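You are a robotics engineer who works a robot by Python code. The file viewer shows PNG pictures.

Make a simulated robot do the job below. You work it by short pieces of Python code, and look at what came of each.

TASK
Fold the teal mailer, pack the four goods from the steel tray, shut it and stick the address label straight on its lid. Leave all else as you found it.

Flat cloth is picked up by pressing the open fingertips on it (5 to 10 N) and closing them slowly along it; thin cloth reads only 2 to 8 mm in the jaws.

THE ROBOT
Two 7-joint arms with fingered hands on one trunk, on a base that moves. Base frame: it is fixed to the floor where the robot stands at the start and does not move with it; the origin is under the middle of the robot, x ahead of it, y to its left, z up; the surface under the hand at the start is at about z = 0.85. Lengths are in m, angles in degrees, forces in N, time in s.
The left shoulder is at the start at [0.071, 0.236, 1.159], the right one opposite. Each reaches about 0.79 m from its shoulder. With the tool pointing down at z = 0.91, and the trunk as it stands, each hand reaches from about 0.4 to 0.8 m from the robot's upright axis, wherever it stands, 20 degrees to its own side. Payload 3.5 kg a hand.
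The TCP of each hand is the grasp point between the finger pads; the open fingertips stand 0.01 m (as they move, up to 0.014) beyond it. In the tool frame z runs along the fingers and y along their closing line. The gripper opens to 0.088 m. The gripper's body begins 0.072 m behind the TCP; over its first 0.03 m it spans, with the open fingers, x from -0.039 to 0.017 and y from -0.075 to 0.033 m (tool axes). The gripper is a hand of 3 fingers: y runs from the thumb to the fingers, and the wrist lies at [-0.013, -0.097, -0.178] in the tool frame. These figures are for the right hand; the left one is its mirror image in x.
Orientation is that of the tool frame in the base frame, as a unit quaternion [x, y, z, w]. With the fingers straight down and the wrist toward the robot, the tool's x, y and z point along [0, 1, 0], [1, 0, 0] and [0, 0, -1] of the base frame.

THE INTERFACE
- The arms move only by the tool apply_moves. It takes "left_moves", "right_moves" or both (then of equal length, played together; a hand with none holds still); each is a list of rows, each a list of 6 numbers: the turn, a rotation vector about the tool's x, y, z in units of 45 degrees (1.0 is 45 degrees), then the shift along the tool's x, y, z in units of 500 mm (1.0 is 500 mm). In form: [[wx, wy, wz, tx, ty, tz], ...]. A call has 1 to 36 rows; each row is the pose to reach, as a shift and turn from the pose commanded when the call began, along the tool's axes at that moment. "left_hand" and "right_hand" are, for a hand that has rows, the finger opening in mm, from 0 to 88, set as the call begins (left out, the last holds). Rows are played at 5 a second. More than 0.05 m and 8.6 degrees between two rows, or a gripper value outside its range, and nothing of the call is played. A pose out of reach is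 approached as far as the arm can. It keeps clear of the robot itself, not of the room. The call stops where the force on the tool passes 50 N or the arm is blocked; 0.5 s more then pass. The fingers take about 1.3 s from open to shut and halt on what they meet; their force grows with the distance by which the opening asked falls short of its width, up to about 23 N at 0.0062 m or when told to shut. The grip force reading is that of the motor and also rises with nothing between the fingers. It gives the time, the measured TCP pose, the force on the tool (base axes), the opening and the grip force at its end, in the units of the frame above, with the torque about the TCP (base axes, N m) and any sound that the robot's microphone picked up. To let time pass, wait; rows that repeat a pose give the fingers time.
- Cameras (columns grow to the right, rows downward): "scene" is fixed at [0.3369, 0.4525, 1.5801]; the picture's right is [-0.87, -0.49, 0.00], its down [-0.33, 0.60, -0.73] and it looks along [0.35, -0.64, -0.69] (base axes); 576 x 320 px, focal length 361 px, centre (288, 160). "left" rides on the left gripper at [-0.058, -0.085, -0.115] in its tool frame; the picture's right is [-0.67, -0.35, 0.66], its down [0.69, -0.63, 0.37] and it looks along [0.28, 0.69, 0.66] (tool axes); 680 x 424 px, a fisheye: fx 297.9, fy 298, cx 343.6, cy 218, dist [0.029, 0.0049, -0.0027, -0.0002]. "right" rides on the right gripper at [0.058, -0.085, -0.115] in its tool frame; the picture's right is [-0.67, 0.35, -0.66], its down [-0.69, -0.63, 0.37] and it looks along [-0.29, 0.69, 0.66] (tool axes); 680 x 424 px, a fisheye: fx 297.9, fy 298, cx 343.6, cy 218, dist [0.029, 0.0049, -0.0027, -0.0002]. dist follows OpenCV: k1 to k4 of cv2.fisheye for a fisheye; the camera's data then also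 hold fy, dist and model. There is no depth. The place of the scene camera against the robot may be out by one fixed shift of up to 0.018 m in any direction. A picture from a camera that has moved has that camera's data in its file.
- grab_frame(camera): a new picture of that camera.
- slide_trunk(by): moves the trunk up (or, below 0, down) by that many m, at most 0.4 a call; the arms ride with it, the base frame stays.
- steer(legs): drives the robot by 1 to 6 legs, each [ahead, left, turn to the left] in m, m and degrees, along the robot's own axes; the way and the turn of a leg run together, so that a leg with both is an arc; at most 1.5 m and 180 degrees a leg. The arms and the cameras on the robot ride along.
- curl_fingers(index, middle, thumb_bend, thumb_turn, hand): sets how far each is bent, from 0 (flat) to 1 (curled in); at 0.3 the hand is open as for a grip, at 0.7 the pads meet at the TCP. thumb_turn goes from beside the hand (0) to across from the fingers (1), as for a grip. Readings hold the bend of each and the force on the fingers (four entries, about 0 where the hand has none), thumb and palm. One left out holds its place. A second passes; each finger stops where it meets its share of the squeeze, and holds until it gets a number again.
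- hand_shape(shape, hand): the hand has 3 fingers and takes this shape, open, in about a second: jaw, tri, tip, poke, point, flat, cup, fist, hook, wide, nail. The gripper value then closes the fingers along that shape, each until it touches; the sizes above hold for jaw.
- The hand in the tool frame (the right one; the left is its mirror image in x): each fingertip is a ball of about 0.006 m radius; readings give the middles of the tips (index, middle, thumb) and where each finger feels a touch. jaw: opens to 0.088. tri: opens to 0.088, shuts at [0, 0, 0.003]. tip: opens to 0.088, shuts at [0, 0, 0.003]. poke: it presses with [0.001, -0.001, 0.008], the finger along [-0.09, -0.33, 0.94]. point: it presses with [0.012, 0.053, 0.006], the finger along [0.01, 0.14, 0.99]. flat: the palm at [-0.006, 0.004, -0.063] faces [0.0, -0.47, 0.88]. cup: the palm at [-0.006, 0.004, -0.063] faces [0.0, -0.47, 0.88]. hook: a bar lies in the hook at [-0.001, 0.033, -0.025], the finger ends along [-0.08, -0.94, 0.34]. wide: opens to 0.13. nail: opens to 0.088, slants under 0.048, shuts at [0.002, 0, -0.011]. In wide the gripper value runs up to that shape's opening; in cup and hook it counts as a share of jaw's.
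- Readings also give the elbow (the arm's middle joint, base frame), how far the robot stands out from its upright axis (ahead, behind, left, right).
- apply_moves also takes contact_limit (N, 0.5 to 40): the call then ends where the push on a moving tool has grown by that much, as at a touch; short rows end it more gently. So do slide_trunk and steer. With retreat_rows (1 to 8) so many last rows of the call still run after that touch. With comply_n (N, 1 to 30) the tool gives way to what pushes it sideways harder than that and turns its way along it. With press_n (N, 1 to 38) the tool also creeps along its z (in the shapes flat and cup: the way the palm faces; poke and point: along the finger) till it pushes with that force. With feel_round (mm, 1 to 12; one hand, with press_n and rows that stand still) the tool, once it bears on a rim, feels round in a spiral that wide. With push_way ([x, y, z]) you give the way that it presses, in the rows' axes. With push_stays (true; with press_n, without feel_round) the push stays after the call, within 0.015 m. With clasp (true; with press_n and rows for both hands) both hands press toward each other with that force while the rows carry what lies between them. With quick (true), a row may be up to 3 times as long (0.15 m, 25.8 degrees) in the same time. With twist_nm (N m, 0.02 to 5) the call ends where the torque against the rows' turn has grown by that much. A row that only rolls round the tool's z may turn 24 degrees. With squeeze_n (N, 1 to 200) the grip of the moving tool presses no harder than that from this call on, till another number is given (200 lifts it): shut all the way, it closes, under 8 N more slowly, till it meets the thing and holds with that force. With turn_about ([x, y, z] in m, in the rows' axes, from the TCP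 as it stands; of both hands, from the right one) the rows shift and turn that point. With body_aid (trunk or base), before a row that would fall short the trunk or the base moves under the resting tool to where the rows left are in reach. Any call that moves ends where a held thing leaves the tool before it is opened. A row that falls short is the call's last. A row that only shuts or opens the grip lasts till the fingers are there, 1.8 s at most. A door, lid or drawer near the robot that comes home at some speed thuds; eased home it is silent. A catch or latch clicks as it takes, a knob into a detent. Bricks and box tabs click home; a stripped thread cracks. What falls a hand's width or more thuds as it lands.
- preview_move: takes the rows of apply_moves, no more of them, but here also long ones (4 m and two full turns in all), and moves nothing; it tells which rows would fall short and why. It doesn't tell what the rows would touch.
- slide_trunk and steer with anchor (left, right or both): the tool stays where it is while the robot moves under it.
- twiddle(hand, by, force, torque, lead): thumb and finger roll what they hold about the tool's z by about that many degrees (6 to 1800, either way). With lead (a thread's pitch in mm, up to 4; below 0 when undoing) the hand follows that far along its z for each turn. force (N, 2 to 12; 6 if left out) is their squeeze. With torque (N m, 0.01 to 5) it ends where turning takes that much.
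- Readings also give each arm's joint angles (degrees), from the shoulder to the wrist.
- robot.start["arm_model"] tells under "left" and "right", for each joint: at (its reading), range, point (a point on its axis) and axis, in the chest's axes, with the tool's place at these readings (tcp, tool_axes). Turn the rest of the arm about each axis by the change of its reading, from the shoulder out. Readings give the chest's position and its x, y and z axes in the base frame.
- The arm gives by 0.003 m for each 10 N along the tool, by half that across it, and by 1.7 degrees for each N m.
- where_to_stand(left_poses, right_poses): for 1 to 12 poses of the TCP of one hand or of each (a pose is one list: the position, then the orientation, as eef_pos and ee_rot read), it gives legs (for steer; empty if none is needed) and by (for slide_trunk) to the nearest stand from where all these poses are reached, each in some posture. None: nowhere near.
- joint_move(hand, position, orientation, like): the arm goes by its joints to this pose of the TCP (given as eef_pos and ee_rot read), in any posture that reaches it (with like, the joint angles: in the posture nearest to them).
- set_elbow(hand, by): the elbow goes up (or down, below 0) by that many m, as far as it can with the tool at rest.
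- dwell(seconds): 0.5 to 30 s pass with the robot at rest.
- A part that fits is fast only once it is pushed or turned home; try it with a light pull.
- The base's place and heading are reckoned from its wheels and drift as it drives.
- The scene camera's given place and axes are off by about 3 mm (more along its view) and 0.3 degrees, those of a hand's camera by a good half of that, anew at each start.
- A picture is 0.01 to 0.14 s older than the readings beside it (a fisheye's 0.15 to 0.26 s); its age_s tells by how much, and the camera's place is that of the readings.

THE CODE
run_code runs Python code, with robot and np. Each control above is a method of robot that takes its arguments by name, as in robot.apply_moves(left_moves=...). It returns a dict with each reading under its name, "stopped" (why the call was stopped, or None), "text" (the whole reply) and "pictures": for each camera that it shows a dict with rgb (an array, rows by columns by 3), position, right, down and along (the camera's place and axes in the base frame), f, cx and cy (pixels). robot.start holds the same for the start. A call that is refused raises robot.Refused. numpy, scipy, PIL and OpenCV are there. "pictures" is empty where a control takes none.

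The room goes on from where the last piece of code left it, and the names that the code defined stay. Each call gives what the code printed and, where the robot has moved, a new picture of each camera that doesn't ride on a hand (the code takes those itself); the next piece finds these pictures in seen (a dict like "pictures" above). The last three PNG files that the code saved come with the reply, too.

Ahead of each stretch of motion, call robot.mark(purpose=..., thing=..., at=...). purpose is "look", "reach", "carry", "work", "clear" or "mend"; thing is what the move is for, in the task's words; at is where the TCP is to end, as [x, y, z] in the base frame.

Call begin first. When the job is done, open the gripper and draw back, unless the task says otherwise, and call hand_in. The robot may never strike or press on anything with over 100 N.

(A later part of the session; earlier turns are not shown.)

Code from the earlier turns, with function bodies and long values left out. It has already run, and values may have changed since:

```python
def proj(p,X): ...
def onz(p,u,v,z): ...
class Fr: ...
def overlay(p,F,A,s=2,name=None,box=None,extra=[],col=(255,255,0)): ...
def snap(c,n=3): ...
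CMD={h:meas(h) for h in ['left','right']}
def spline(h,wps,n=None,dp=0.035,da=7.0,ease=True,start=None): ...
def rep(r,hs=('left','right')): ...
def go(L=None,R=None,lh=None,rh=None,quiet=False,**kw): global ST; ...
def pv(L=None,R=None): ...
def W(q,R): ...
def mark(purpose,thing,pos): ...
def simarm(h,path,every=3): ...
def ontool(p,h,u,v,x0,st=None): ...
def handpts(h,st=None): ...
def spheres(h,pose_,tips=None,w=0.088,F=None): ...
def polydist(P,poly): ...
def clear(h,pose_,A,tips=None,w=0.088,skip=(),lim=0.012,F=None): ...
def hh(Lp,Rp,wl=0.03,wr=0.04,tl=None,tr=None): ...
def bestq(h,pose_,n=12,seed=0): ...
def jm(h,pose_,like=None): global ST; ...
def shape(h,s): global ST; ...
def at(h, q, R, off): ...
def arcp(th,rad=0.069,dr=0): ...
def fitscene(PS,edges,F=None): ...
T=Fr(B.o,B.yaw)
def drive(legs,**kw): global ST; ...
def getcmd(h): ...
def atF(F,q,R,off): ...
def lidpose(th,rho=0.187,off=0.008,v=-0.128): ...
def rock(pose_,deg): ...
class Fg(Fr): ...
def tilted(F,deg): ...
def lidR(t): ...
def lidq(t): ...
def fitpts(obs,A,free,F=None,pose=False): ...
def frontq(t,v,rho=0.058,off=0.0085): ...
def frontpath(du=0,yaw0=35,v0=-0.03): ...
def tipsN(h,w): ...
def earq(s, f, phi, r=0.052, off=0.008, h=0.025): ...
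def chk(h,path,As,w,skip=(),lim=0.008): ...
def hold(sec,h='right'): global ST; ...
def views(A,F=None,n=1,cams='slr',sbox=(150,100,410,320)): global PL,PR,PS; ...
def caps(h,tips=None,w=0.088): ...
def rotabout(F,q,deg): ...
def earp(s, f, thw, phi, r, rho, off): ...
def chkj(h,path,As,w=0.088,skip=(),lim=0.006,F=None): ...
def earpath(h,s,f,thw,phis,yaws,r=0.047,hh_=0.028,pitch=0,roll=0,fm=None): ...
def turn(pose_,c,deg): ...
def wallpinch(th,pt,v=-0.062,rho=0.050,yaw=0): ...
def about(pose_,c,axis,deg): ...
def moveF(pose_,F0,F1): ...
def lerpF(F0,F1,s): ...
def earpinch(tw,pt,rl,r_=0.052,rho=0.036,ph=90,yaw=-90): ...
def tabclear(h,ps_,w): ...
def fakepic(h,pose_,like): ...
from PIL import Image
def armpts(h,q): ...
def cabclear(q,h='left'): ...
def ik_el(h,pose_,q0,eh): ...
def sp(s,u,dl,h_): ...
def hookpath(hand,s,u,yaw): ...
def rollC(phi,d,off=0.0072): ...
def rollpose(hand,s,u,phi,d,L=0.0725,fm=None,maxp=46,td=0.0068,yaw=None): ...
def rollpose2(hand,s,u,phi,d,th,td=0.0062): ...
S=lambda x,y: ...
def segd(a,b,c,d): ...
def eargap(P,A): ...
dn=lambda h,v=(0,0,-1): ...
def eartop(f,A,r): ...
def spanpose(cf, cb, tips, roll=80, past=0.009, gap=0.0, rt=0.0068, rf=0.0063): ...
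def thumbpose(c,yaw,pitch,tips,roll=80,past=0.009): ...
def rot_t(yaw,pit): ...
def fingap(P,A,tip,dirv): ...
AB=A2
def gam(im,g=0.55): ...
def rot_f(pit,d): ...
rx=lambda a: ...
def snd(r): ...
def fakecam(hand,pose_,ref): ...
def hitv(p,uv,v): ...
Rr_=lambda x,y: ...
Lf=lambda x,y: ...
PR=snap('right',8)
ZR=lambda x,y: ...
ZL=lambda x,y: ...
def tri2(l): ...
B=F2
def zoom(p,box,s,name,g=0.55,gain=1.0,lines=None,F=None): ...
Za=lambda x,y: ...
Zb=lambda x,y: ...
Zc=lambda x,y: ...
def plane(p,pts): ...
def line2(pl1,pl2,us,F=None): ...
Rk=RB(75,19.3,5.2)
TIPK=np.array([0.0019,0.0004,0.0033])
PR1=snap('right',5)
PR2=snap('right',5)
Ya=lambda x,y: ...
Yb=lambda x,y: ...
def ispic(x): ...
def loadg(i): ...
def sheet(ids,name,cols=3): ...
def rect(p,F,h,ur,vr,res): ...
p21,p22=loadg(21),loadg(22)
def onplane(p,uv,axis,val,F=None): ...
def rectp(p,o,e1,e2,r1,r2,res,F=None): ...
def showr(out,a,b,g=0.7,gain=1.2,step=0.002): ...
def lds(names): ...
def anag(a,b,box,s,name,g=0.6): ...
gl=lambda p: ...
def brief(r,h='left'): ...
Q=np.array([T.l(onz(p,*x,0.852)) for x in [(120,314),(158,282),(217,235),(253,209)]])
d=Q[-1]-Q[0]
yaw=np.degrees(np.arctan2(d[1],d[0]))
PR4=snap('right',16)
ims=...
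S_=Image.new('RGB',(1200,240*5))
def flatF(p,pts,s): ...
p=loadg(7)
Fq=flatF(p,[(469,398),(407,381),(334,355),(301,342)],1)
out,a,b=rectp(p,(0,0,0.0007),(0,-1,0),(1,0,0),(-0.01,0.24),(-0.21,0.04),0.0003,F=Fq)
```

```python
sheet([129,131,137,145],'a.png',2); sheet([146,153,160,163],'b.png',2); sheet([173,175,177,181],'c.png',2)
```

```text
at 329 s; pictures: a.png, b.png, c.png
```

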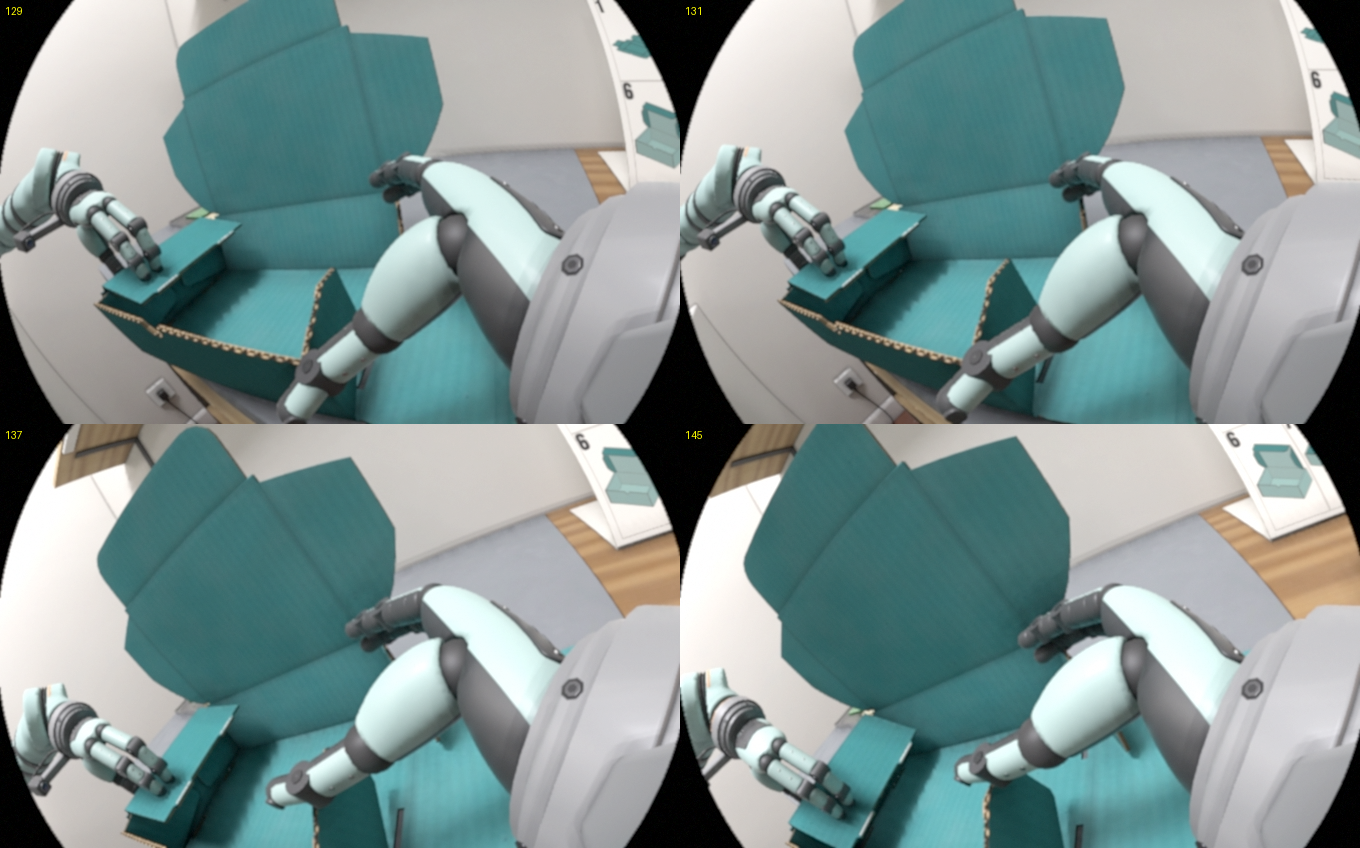

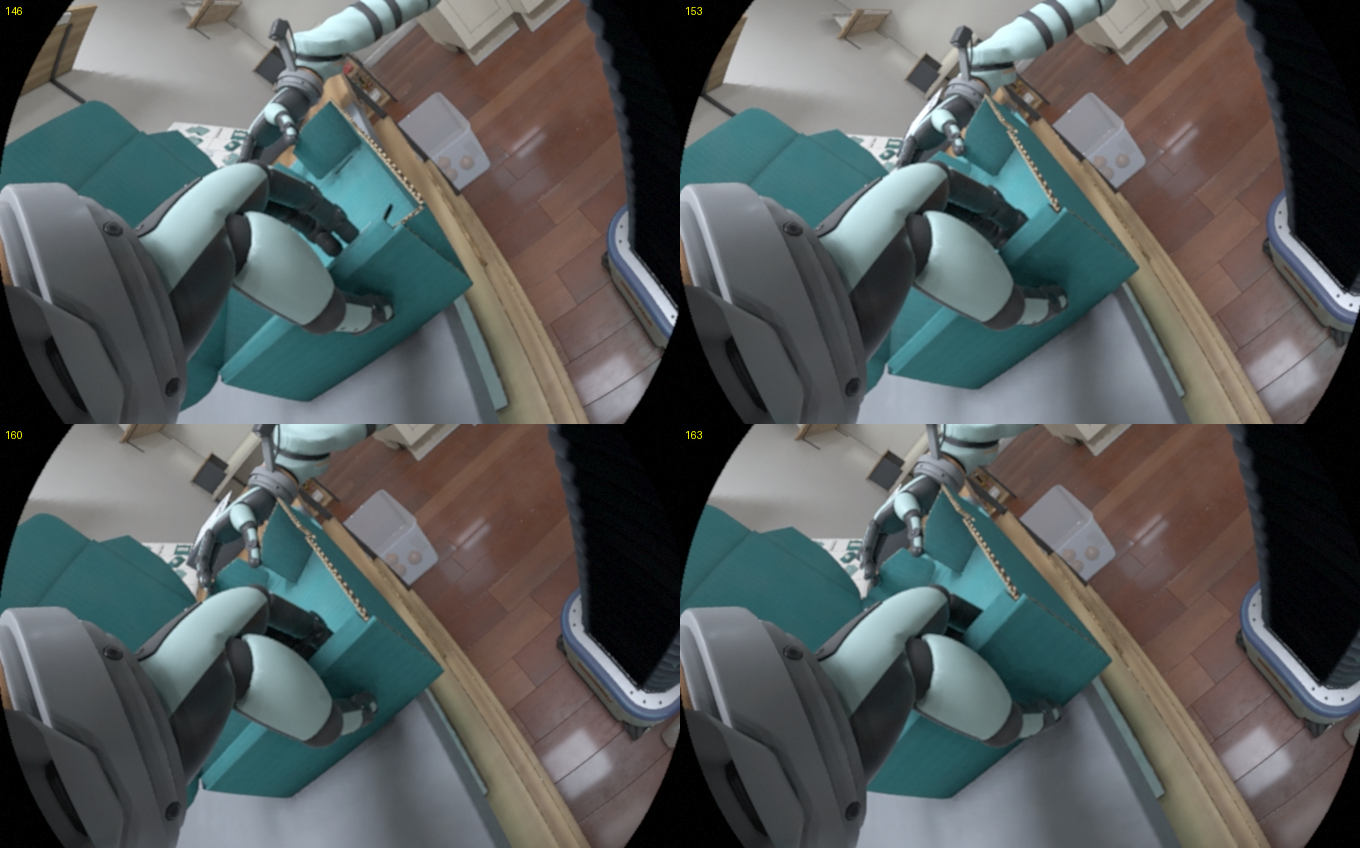

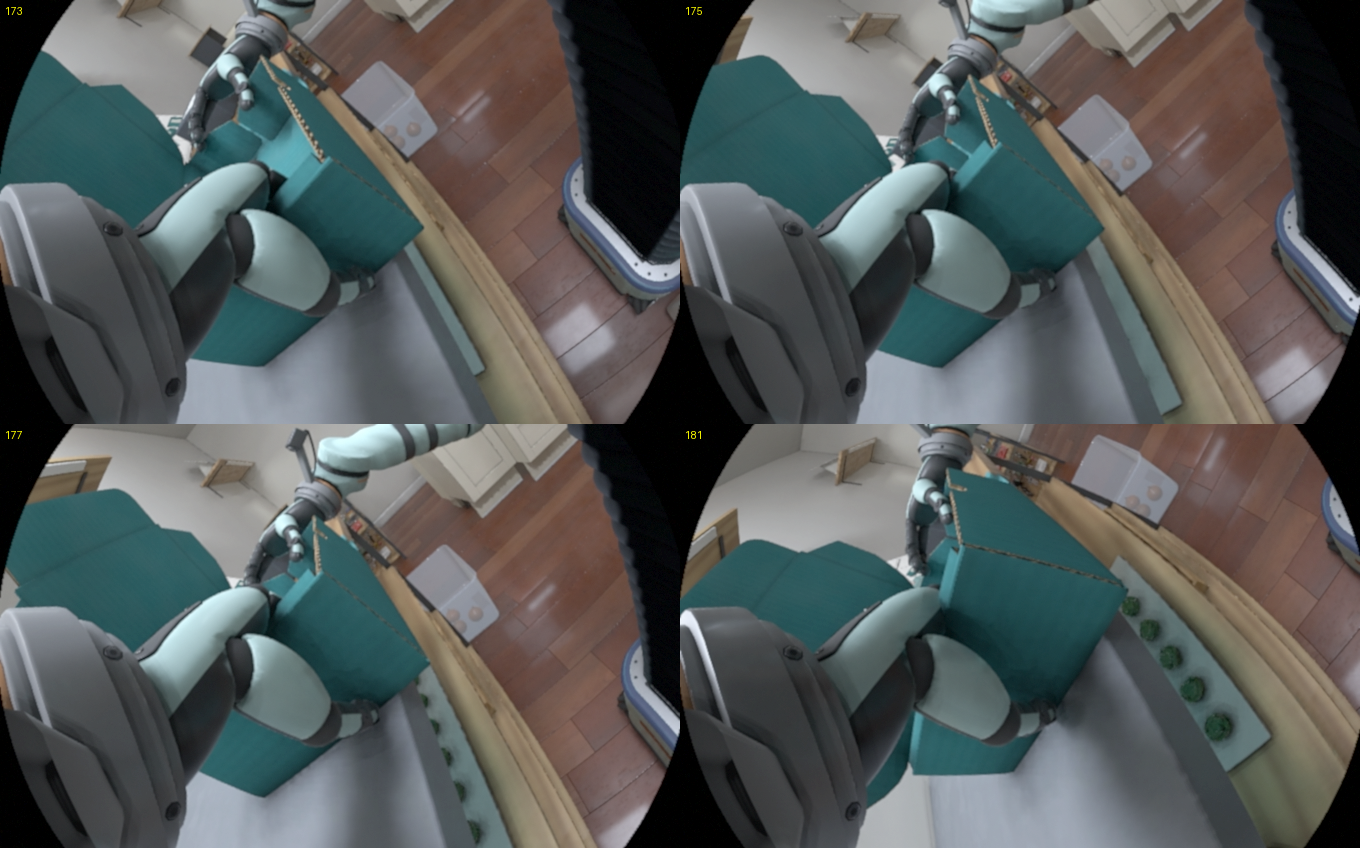

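```python
ims=[]
for i in (177,181,183):
    p=loadg(i); print(i,B.l(p['position']).round(3))
p=loadg(183); zoom(p,(240,90,330,170),12,'a.png',0.7,1.3)
p=loadg(183); zoom(p,(200,280,290,370),10,'b.png',0.7,1.2)
p=loadg(67); zoom(p,(285,120,400,210),10,'c.png',0.7,1.1)
```

```text
177 [-0.085  0.24   0.095]
181 [-0.098  0.217  0.084]
183 [-0.098  0.216  0.083]
at 329 s; pictures: a.png, b.png, c.png
```

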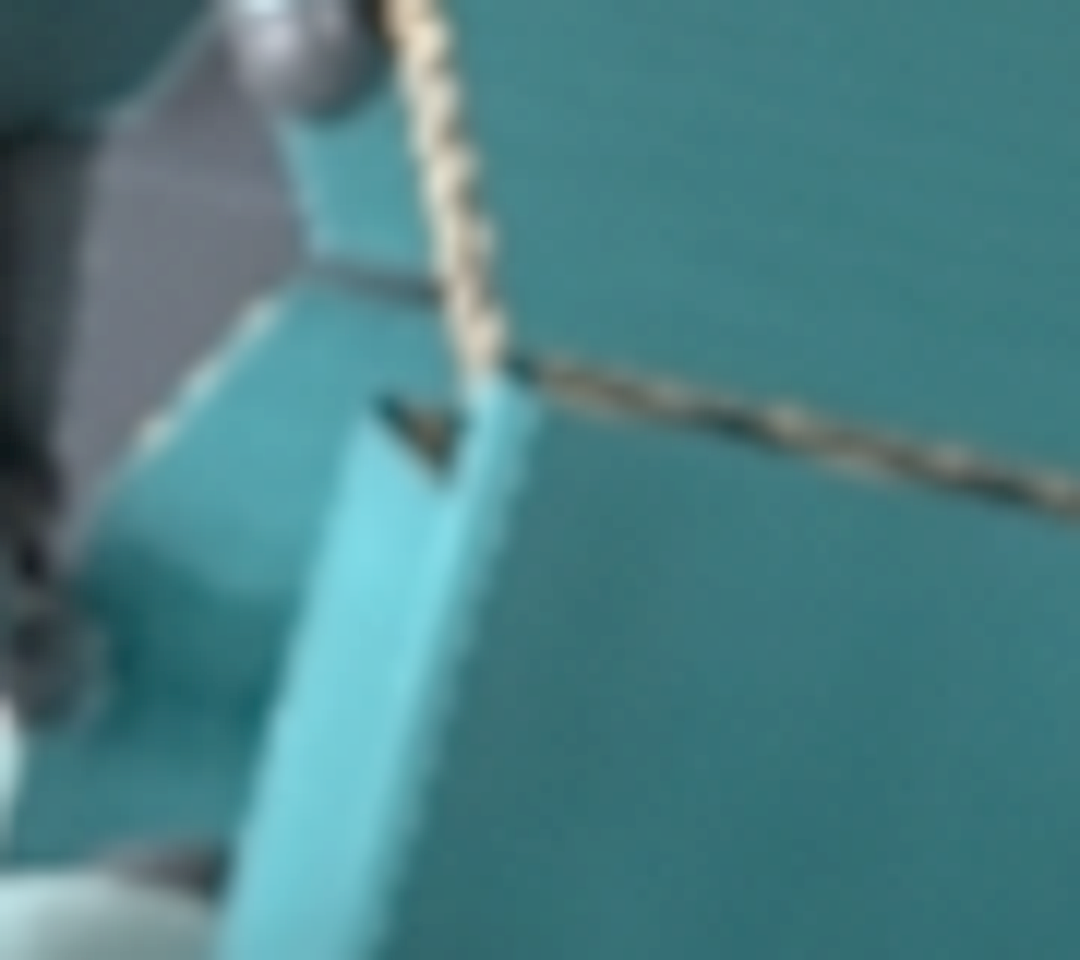

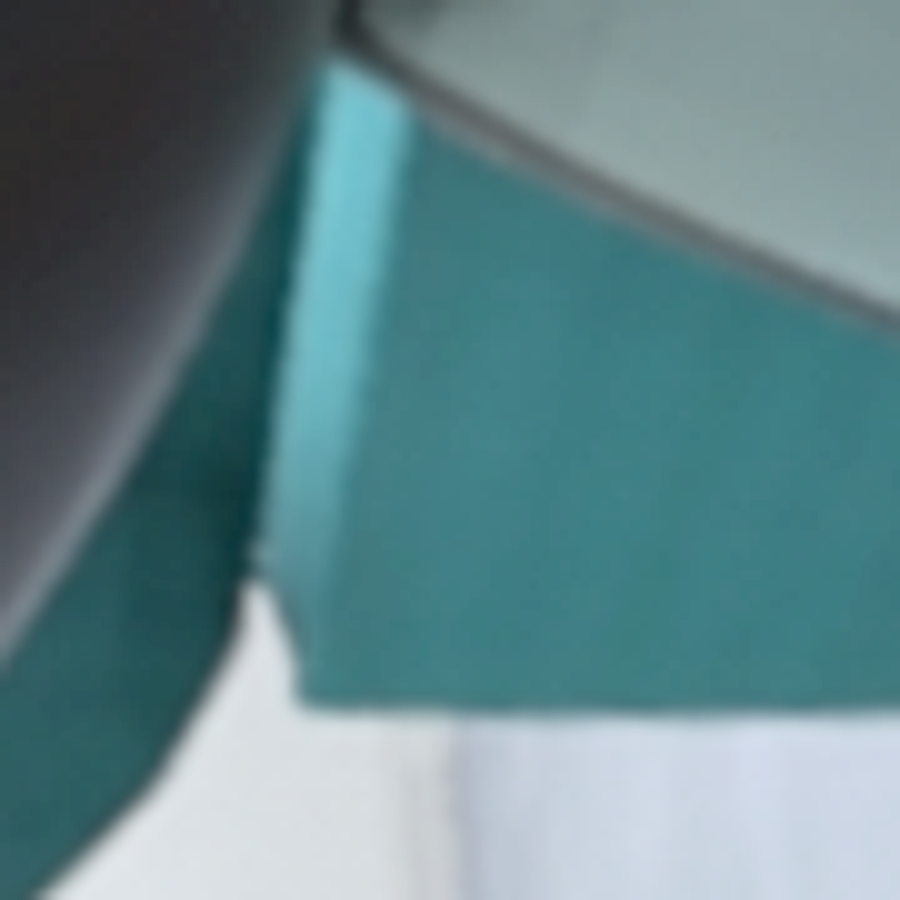

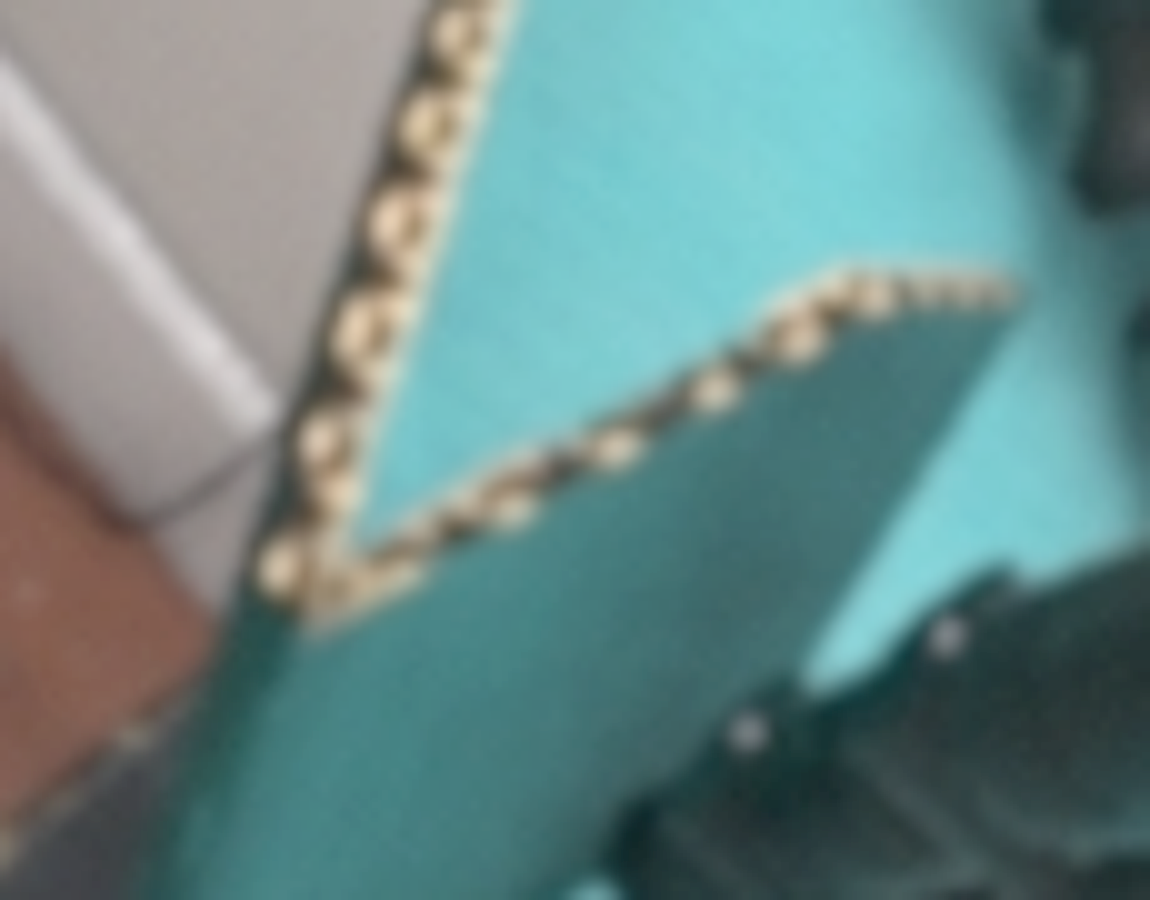

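```python
r=go(L=[CMD['left']]*5,lh=26,quiet=True); brief(r)
PR5=snap('right',12); PL5=snap('left',4)
ims=[showr(*rectp(p,(0,0,0.001),(1,0,0),(0,1,0),(-0.085,0.055),(0.09,0.122),0.00012),g=0.45,gain=1.7) for p in (PR2,PR4,PR5)]
S_=Image.new('RGB',(1167,267*3))
for k,im in enumerate(ims): S_.paste(im,(0,k*267))
S_.save('a.png')
zoom(PR5,(215,235,475,424),5,'b.png',0.5,1.4)
```

```text
t 330.5 w 0.0247 ff [0.1, 0.0, 0.1, 0.0, 0.0, 0.1] tips v [0.0972 0.0969 0.1351] F [-0.6  0.3  0.1] | other F [-0.3 -2.7 32. ] stop None
at 331 s; pictures: scene, a.png, b.png
```

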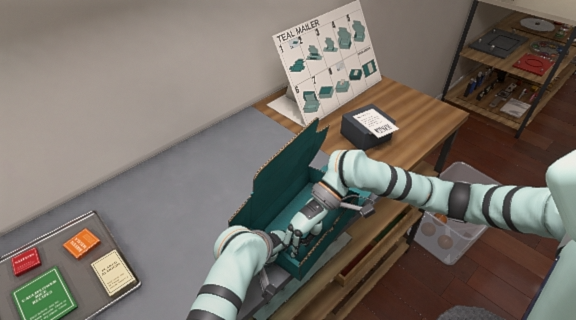

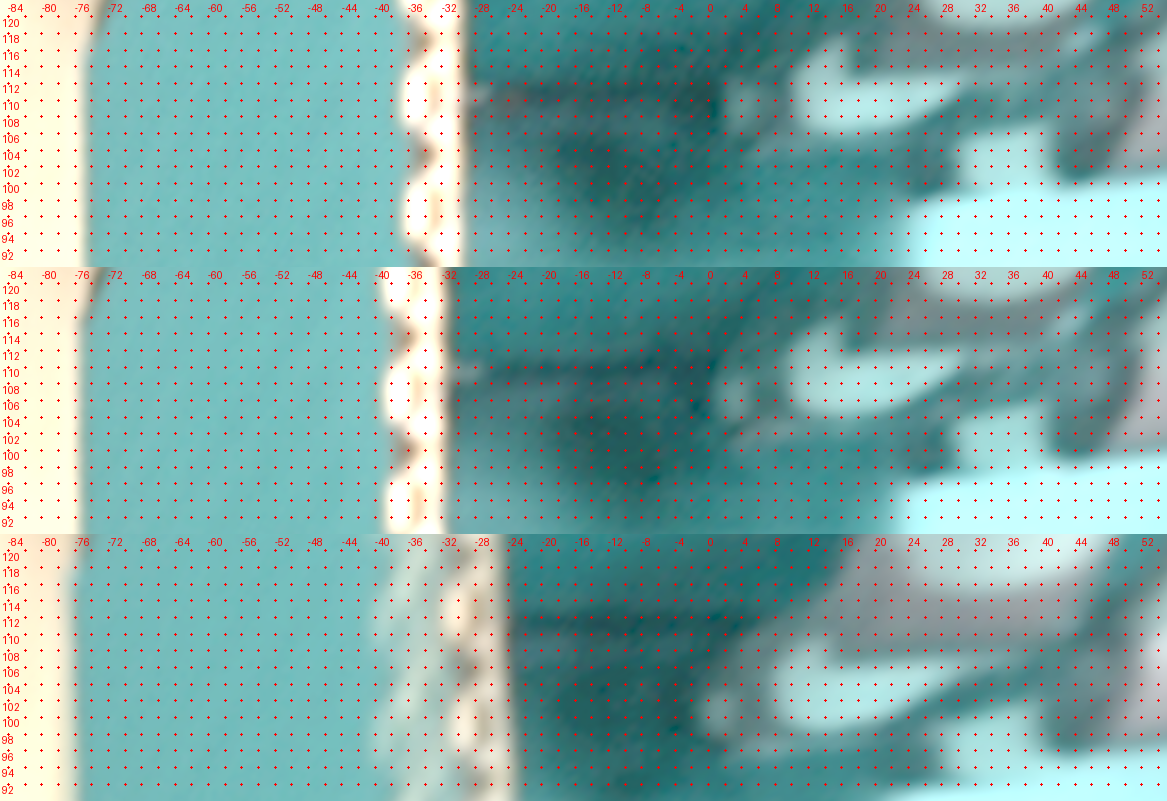

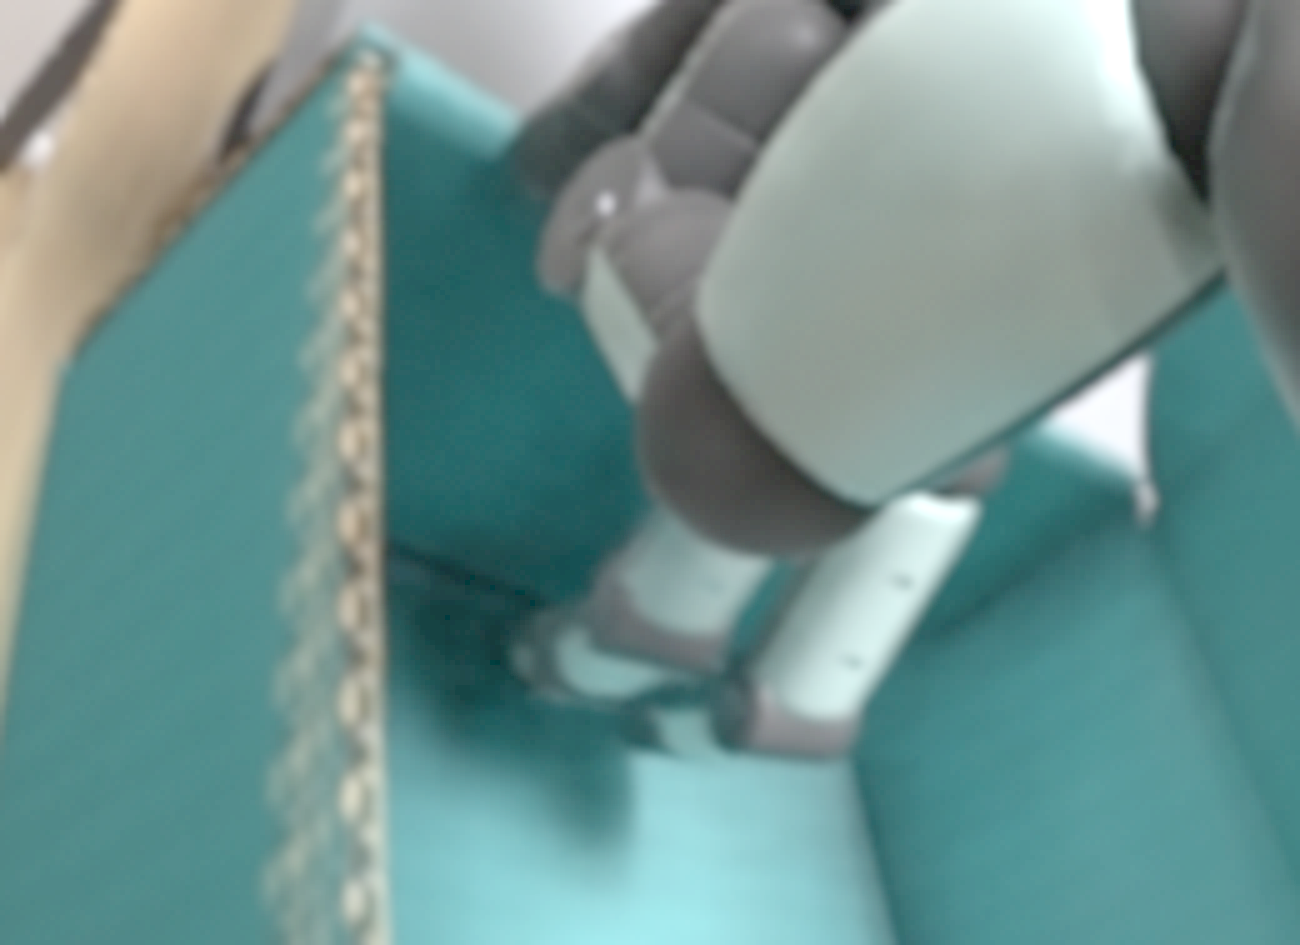

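```python
PS=snap('scene',2); PR=snap('right',2); PL=snap('left',2)
overlay(PS,B,AB,4,'a.png',box=(150,100,410,320)); overlay(PR,B,AB,2,'b.png'); overlay(PL,B,AB,2,'c.png')
g_=robot.grab_frame(camera='left'); print(g_['text'])
```

```text
taken
at 331 s; pictures: a.png, b.png, c.png
```

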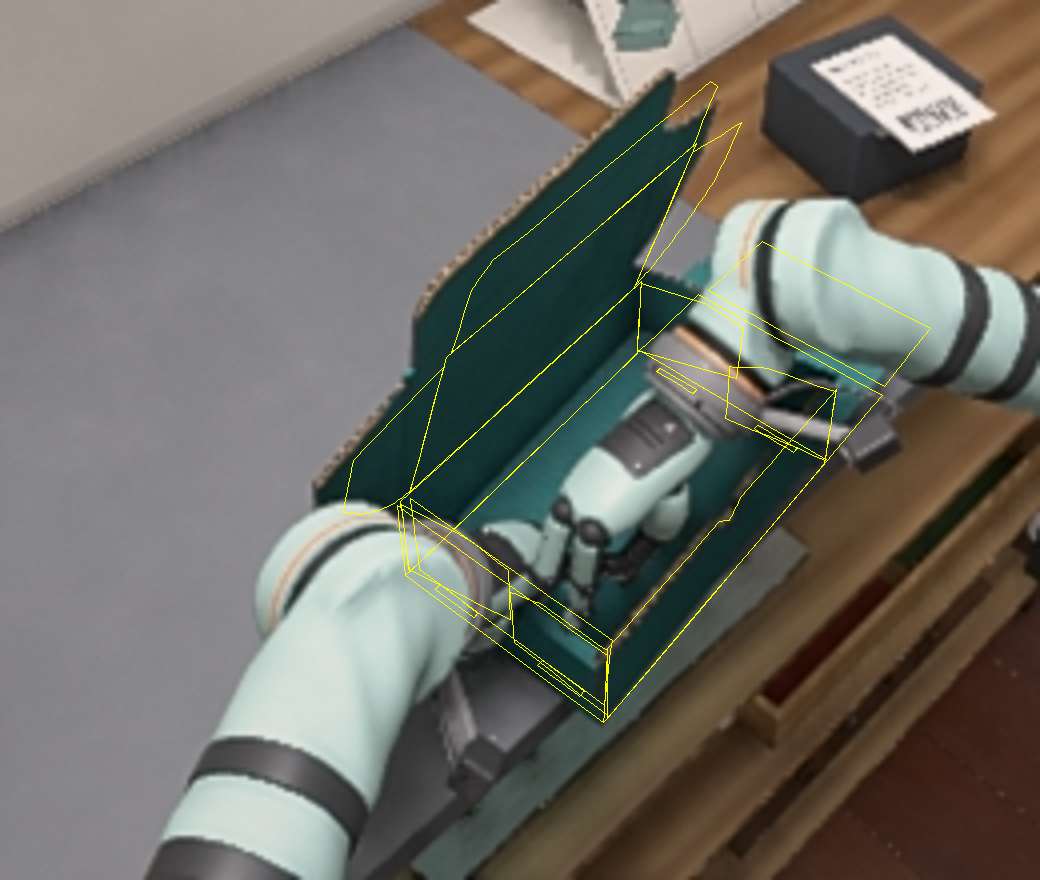

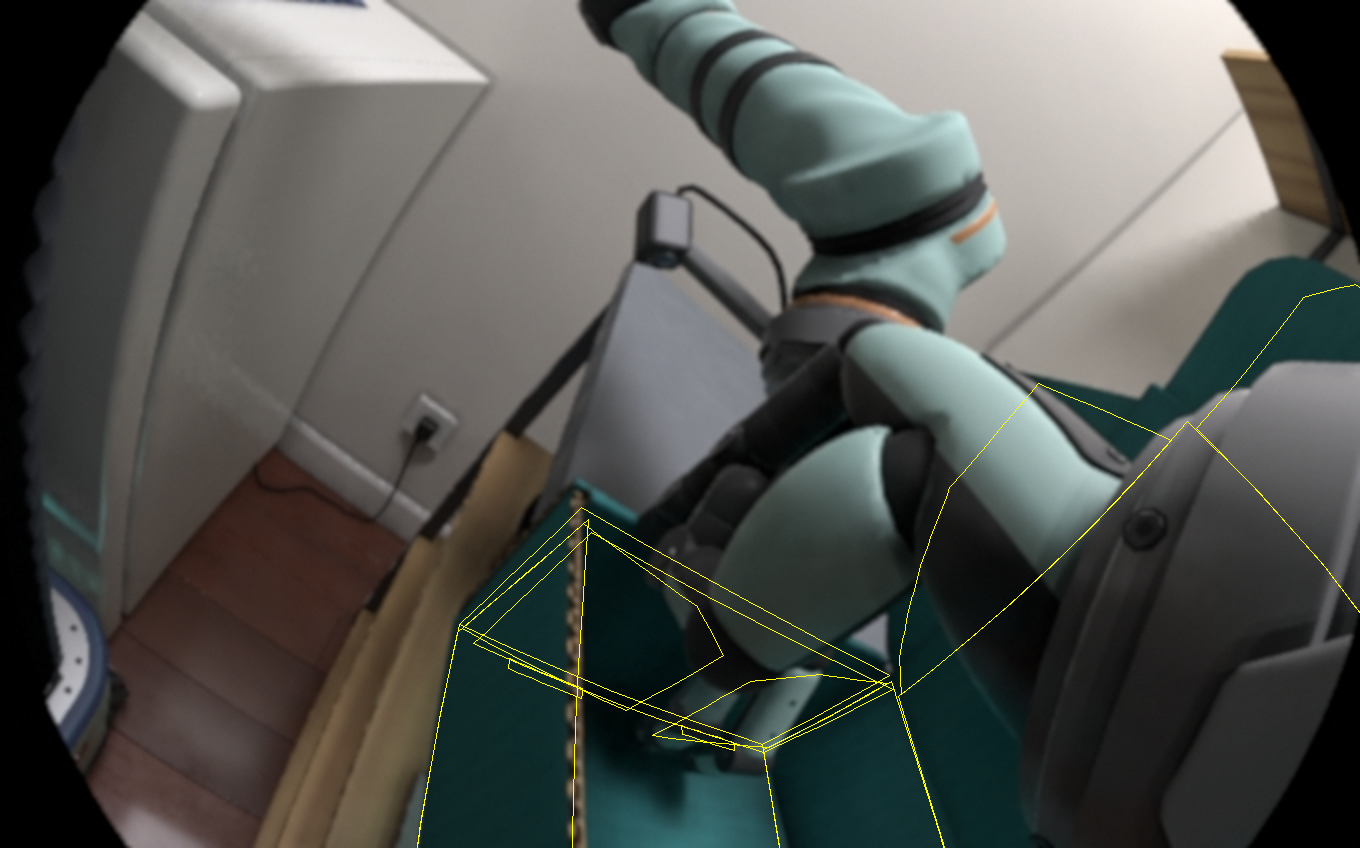

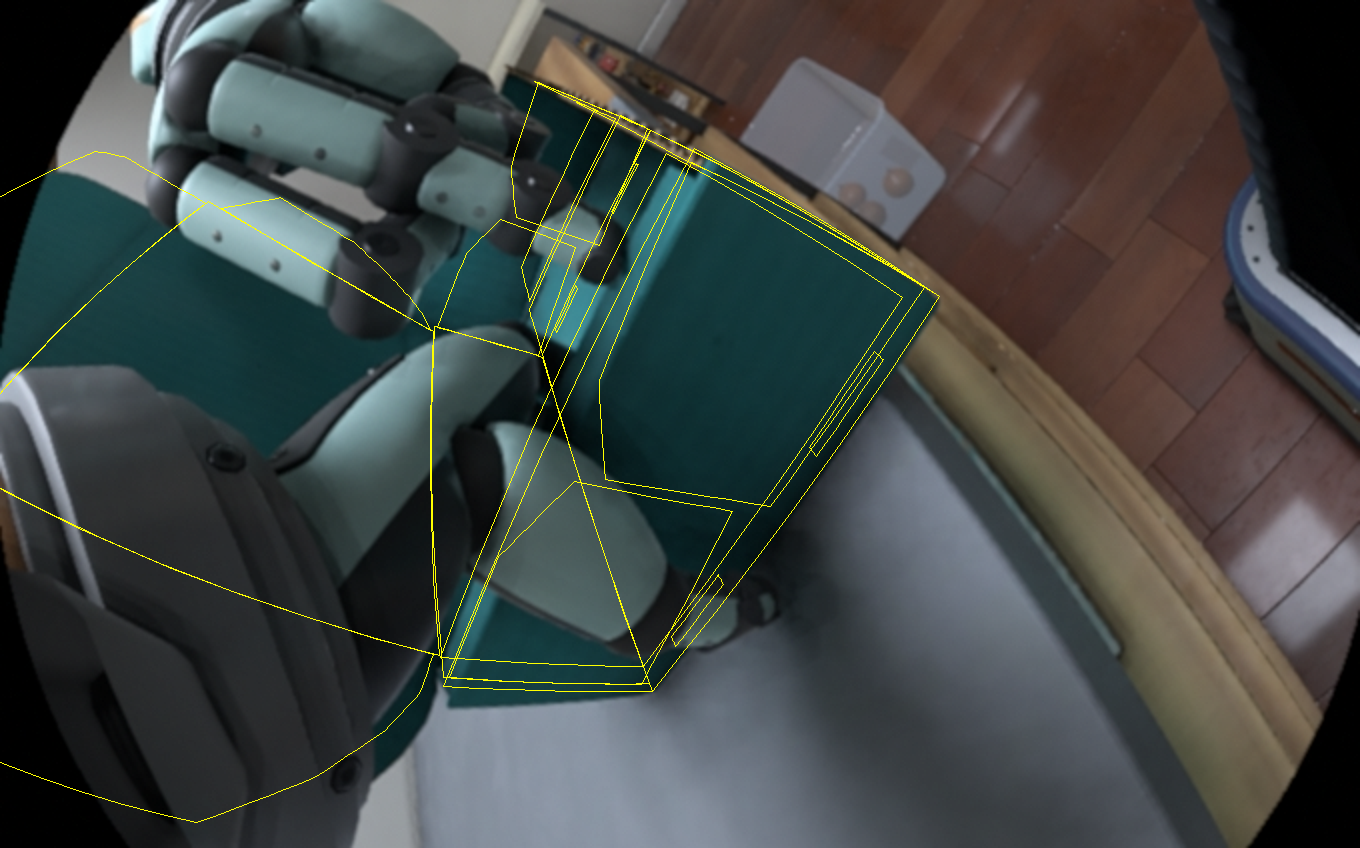

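```python
getcmd('right'); CMD['right']=(CMD['right'][0],Rk); print(B.l(CMD['right'][0]))
Pup=at('right',(-0.053,0.107,0.092),Rk,TIPK)
mark('clear','teal mailer: left wall',Pup[0])
r=go(R=spline('right',[Pup],n=6,ease=False),quiet=True); brief(r); rep(r)
PS=snap('scene',4); PR=snap('right',8); PL=snap('left',8)
overlay(PS,B,AB,4,'c.png',box=(150,100,410,320))
zoom(PR,(215,235,475,424),5,'a.png',0.5,1.4)
zoom(PL,(200,40,490,360),3.5,'b.png',0.7,1.3)
```

```text
right cmd-meas [  1.2   1.8 -16. ]
[-0.04928005  0.10881985  0.06246563]
t 333.0 w 0.0249 ff [0.1, 0.0, 0.0, 0.0, 0.0, 0.0] tips v [0.0965 0.0967 0.1349] F [-0.3  0.  -0.8] | other F [-0.   0.2 -0.2] stop None
L tcp [0.0092 0.1156 0.0131] err [ 1.5  0.4 -0.9] F [-0.3  0.  -0.8] w 0.0249 g 0.0 ff [0.1, 0.0, 0.0, 0.0, 0.0, 0.0] 
   tips [[0.0043, 0.0965, 0.0094], [0.0174, 0.0967, 0.0137], [0.0112, 0.1349, 0.0096]] q [62, 46, -58, 98, 92, -57, -18] elb [-0.16  0.47  0.2 ]
R tcp [-0.0506  0.1026  0.0954] err [ 0.6 -2.5  0.6] F [-0.   0.2 -0.2] w 0.0001 g 0.0 ff [0.0, 0.1, 0.0, 0.0, 0.0, 0.0] 
   tips [[-0.0523, 0.1035, 0.0921], [-0.0429, 0.0844, 0.1301], [-0.0566, 0.0889, 0.1275]] q [50, 26, -30, 102, 101, -81, -1] elb [-0.26 -0.22  0.11]
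t 333.0 | right joints allow a turn about the tool's z of: [100.0, -240.0]
at 333 s; pictures: scene, c.png, a.png, b.png
```

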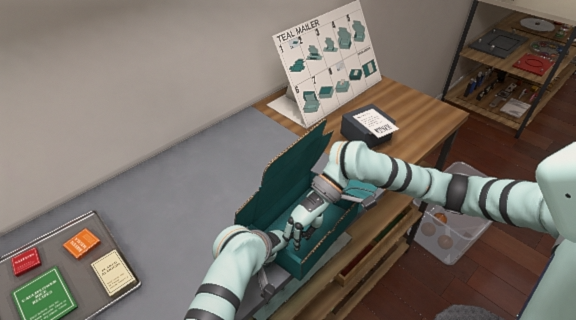

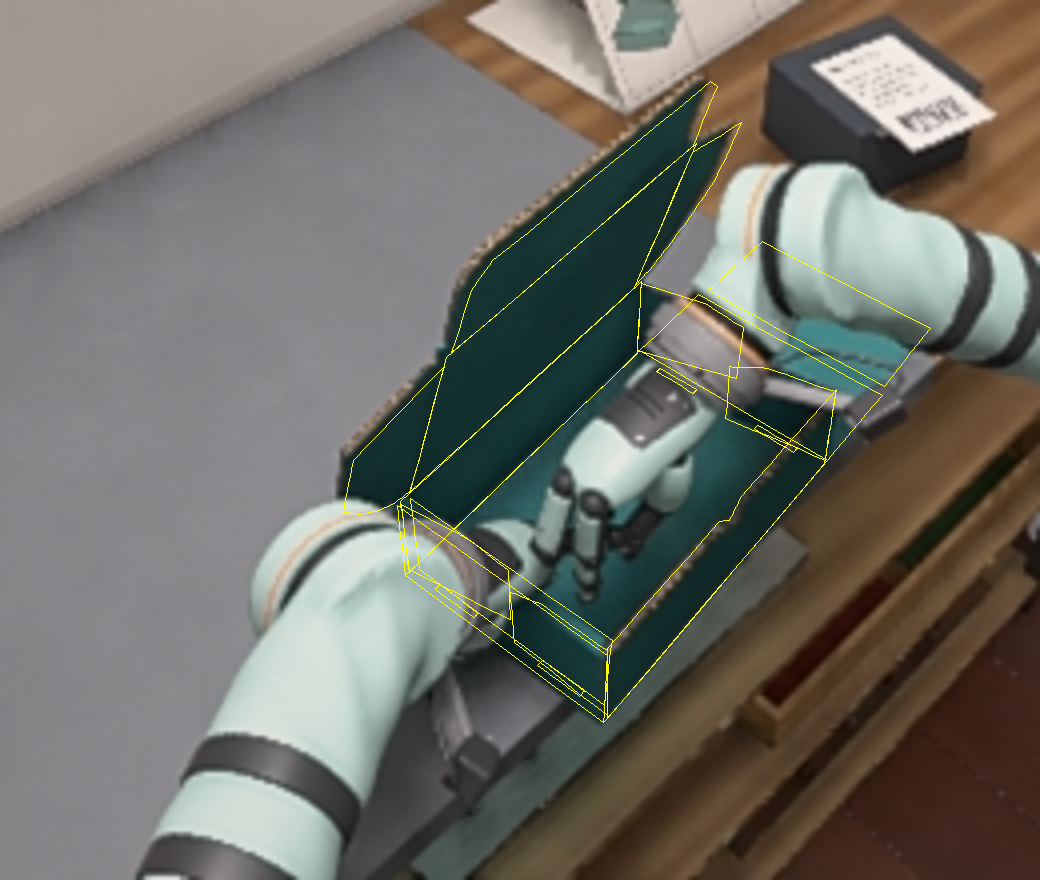

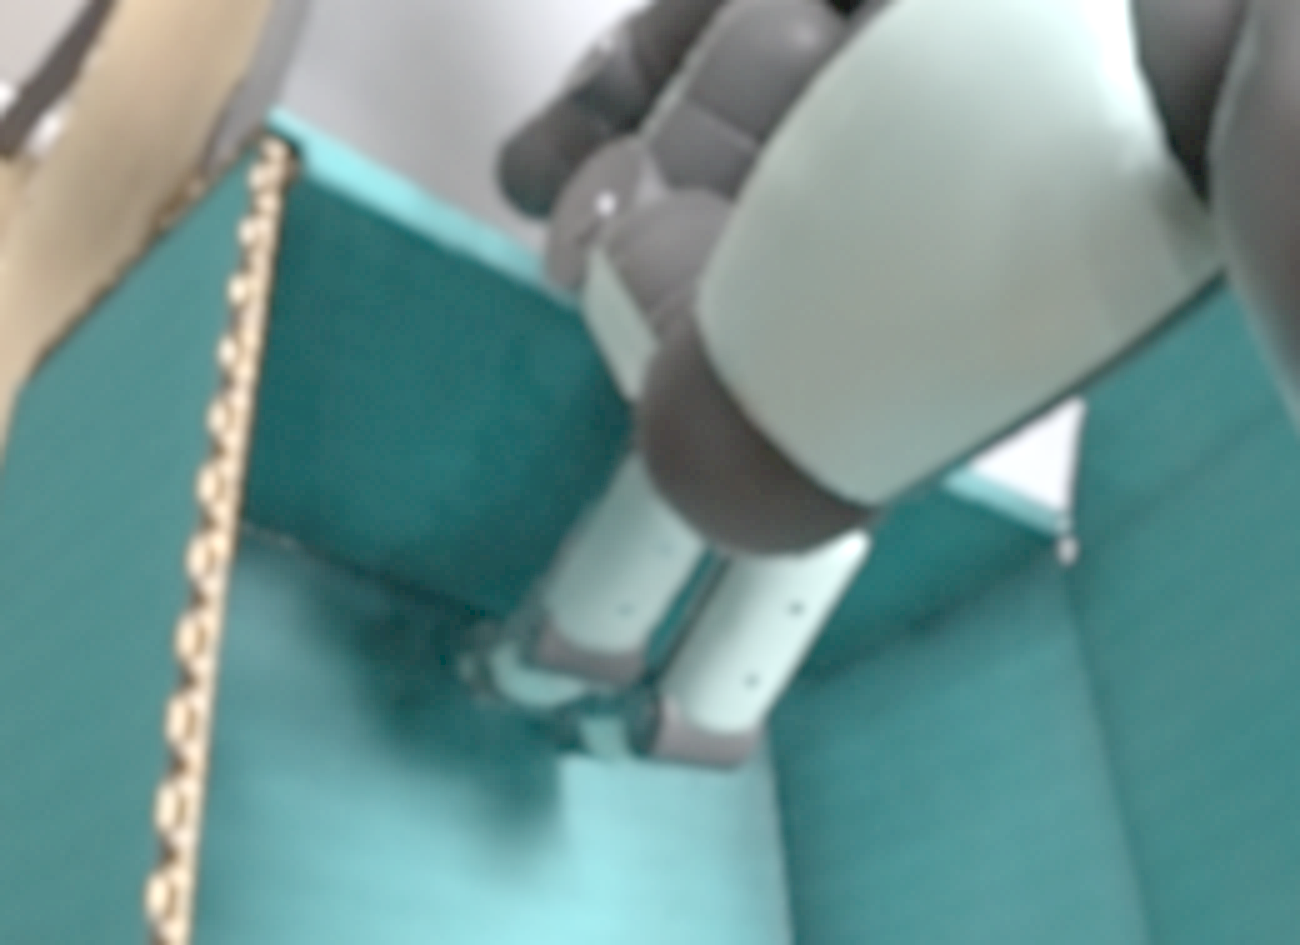

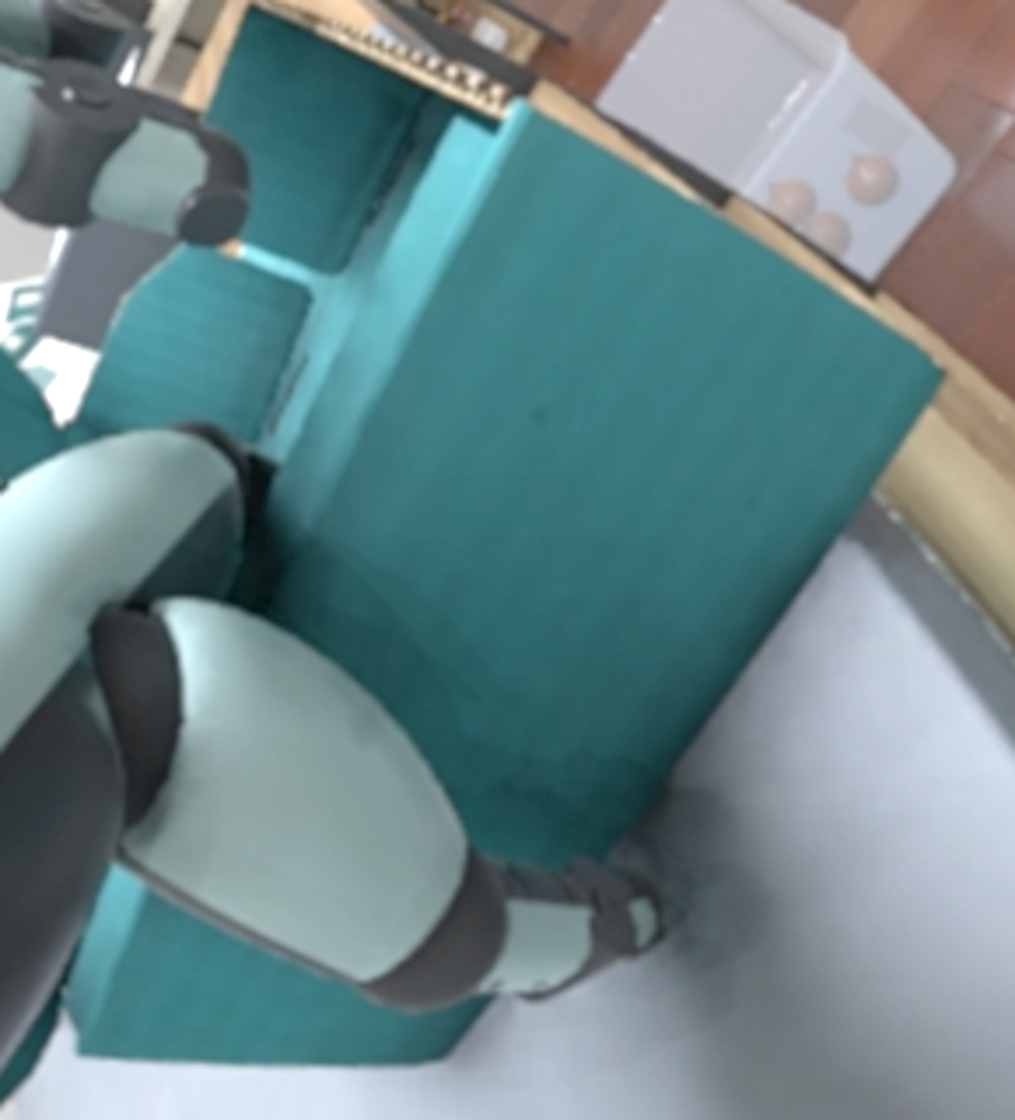

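```python
import linecache
print(snd.__code__.co_filename, zoom.__code__.co_filename)
ks=[k for k in linecache.cache.keys() if not k.startswith('/')]
print(len(ks),ks[-5:])
```

```text
code174 code186
214 ['code209', 'code210', 'code211', 'code212', 'code213']
at 333 s; pictures: none, as the robot has not moved
```

```python
def avgf(c,n):
    ps_=[robot.grab_frame(camera=c)['pictures'][c] for _ in range(n)]
    p=dict(ps_[0]); p['rgb']=np.mean([q['rgb'].astype(float) for q in ps_],0); return p
PRa=avgf('right',30)
def zoomf(p,box,s,name,lo=None,hi=None,g=0.7):
    import cv2
    a=np.asarray(p['rgb'],float)[box[1]:box[3],box[0]:box[2]]
    a=cv2.resize(a,None,fx=s,fy=s,interpolation=cv2.INTER_CUBIC)
    lo=np.percentile(a,0.5) if lo is None else lo; hi=np.percentile(a,99.5) if hi is None else hi
    im=Image.fromarray((np.clip((a-lo)/(hi-lo),0,1)**g*255).astype(np.uint8)); 
    if name: im.save(name)
    return im
zoomf(PRa,(255,350,315,390),20,'a.png',0,75,0.9)
for i,nm in ((184,'b.png'),(168,'c.png')):
    p=loadg(i); uv=proj(p,B.w([0.04,0.109,0.0])); x,y=int(uv[0]),int(uv[1])
    zoomf(p,(x-20,y-28,x+25,y+20),18,nm,0,150,0.8)
```

```text
at 333 s; pictures: a.png, b.png, c.png
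```

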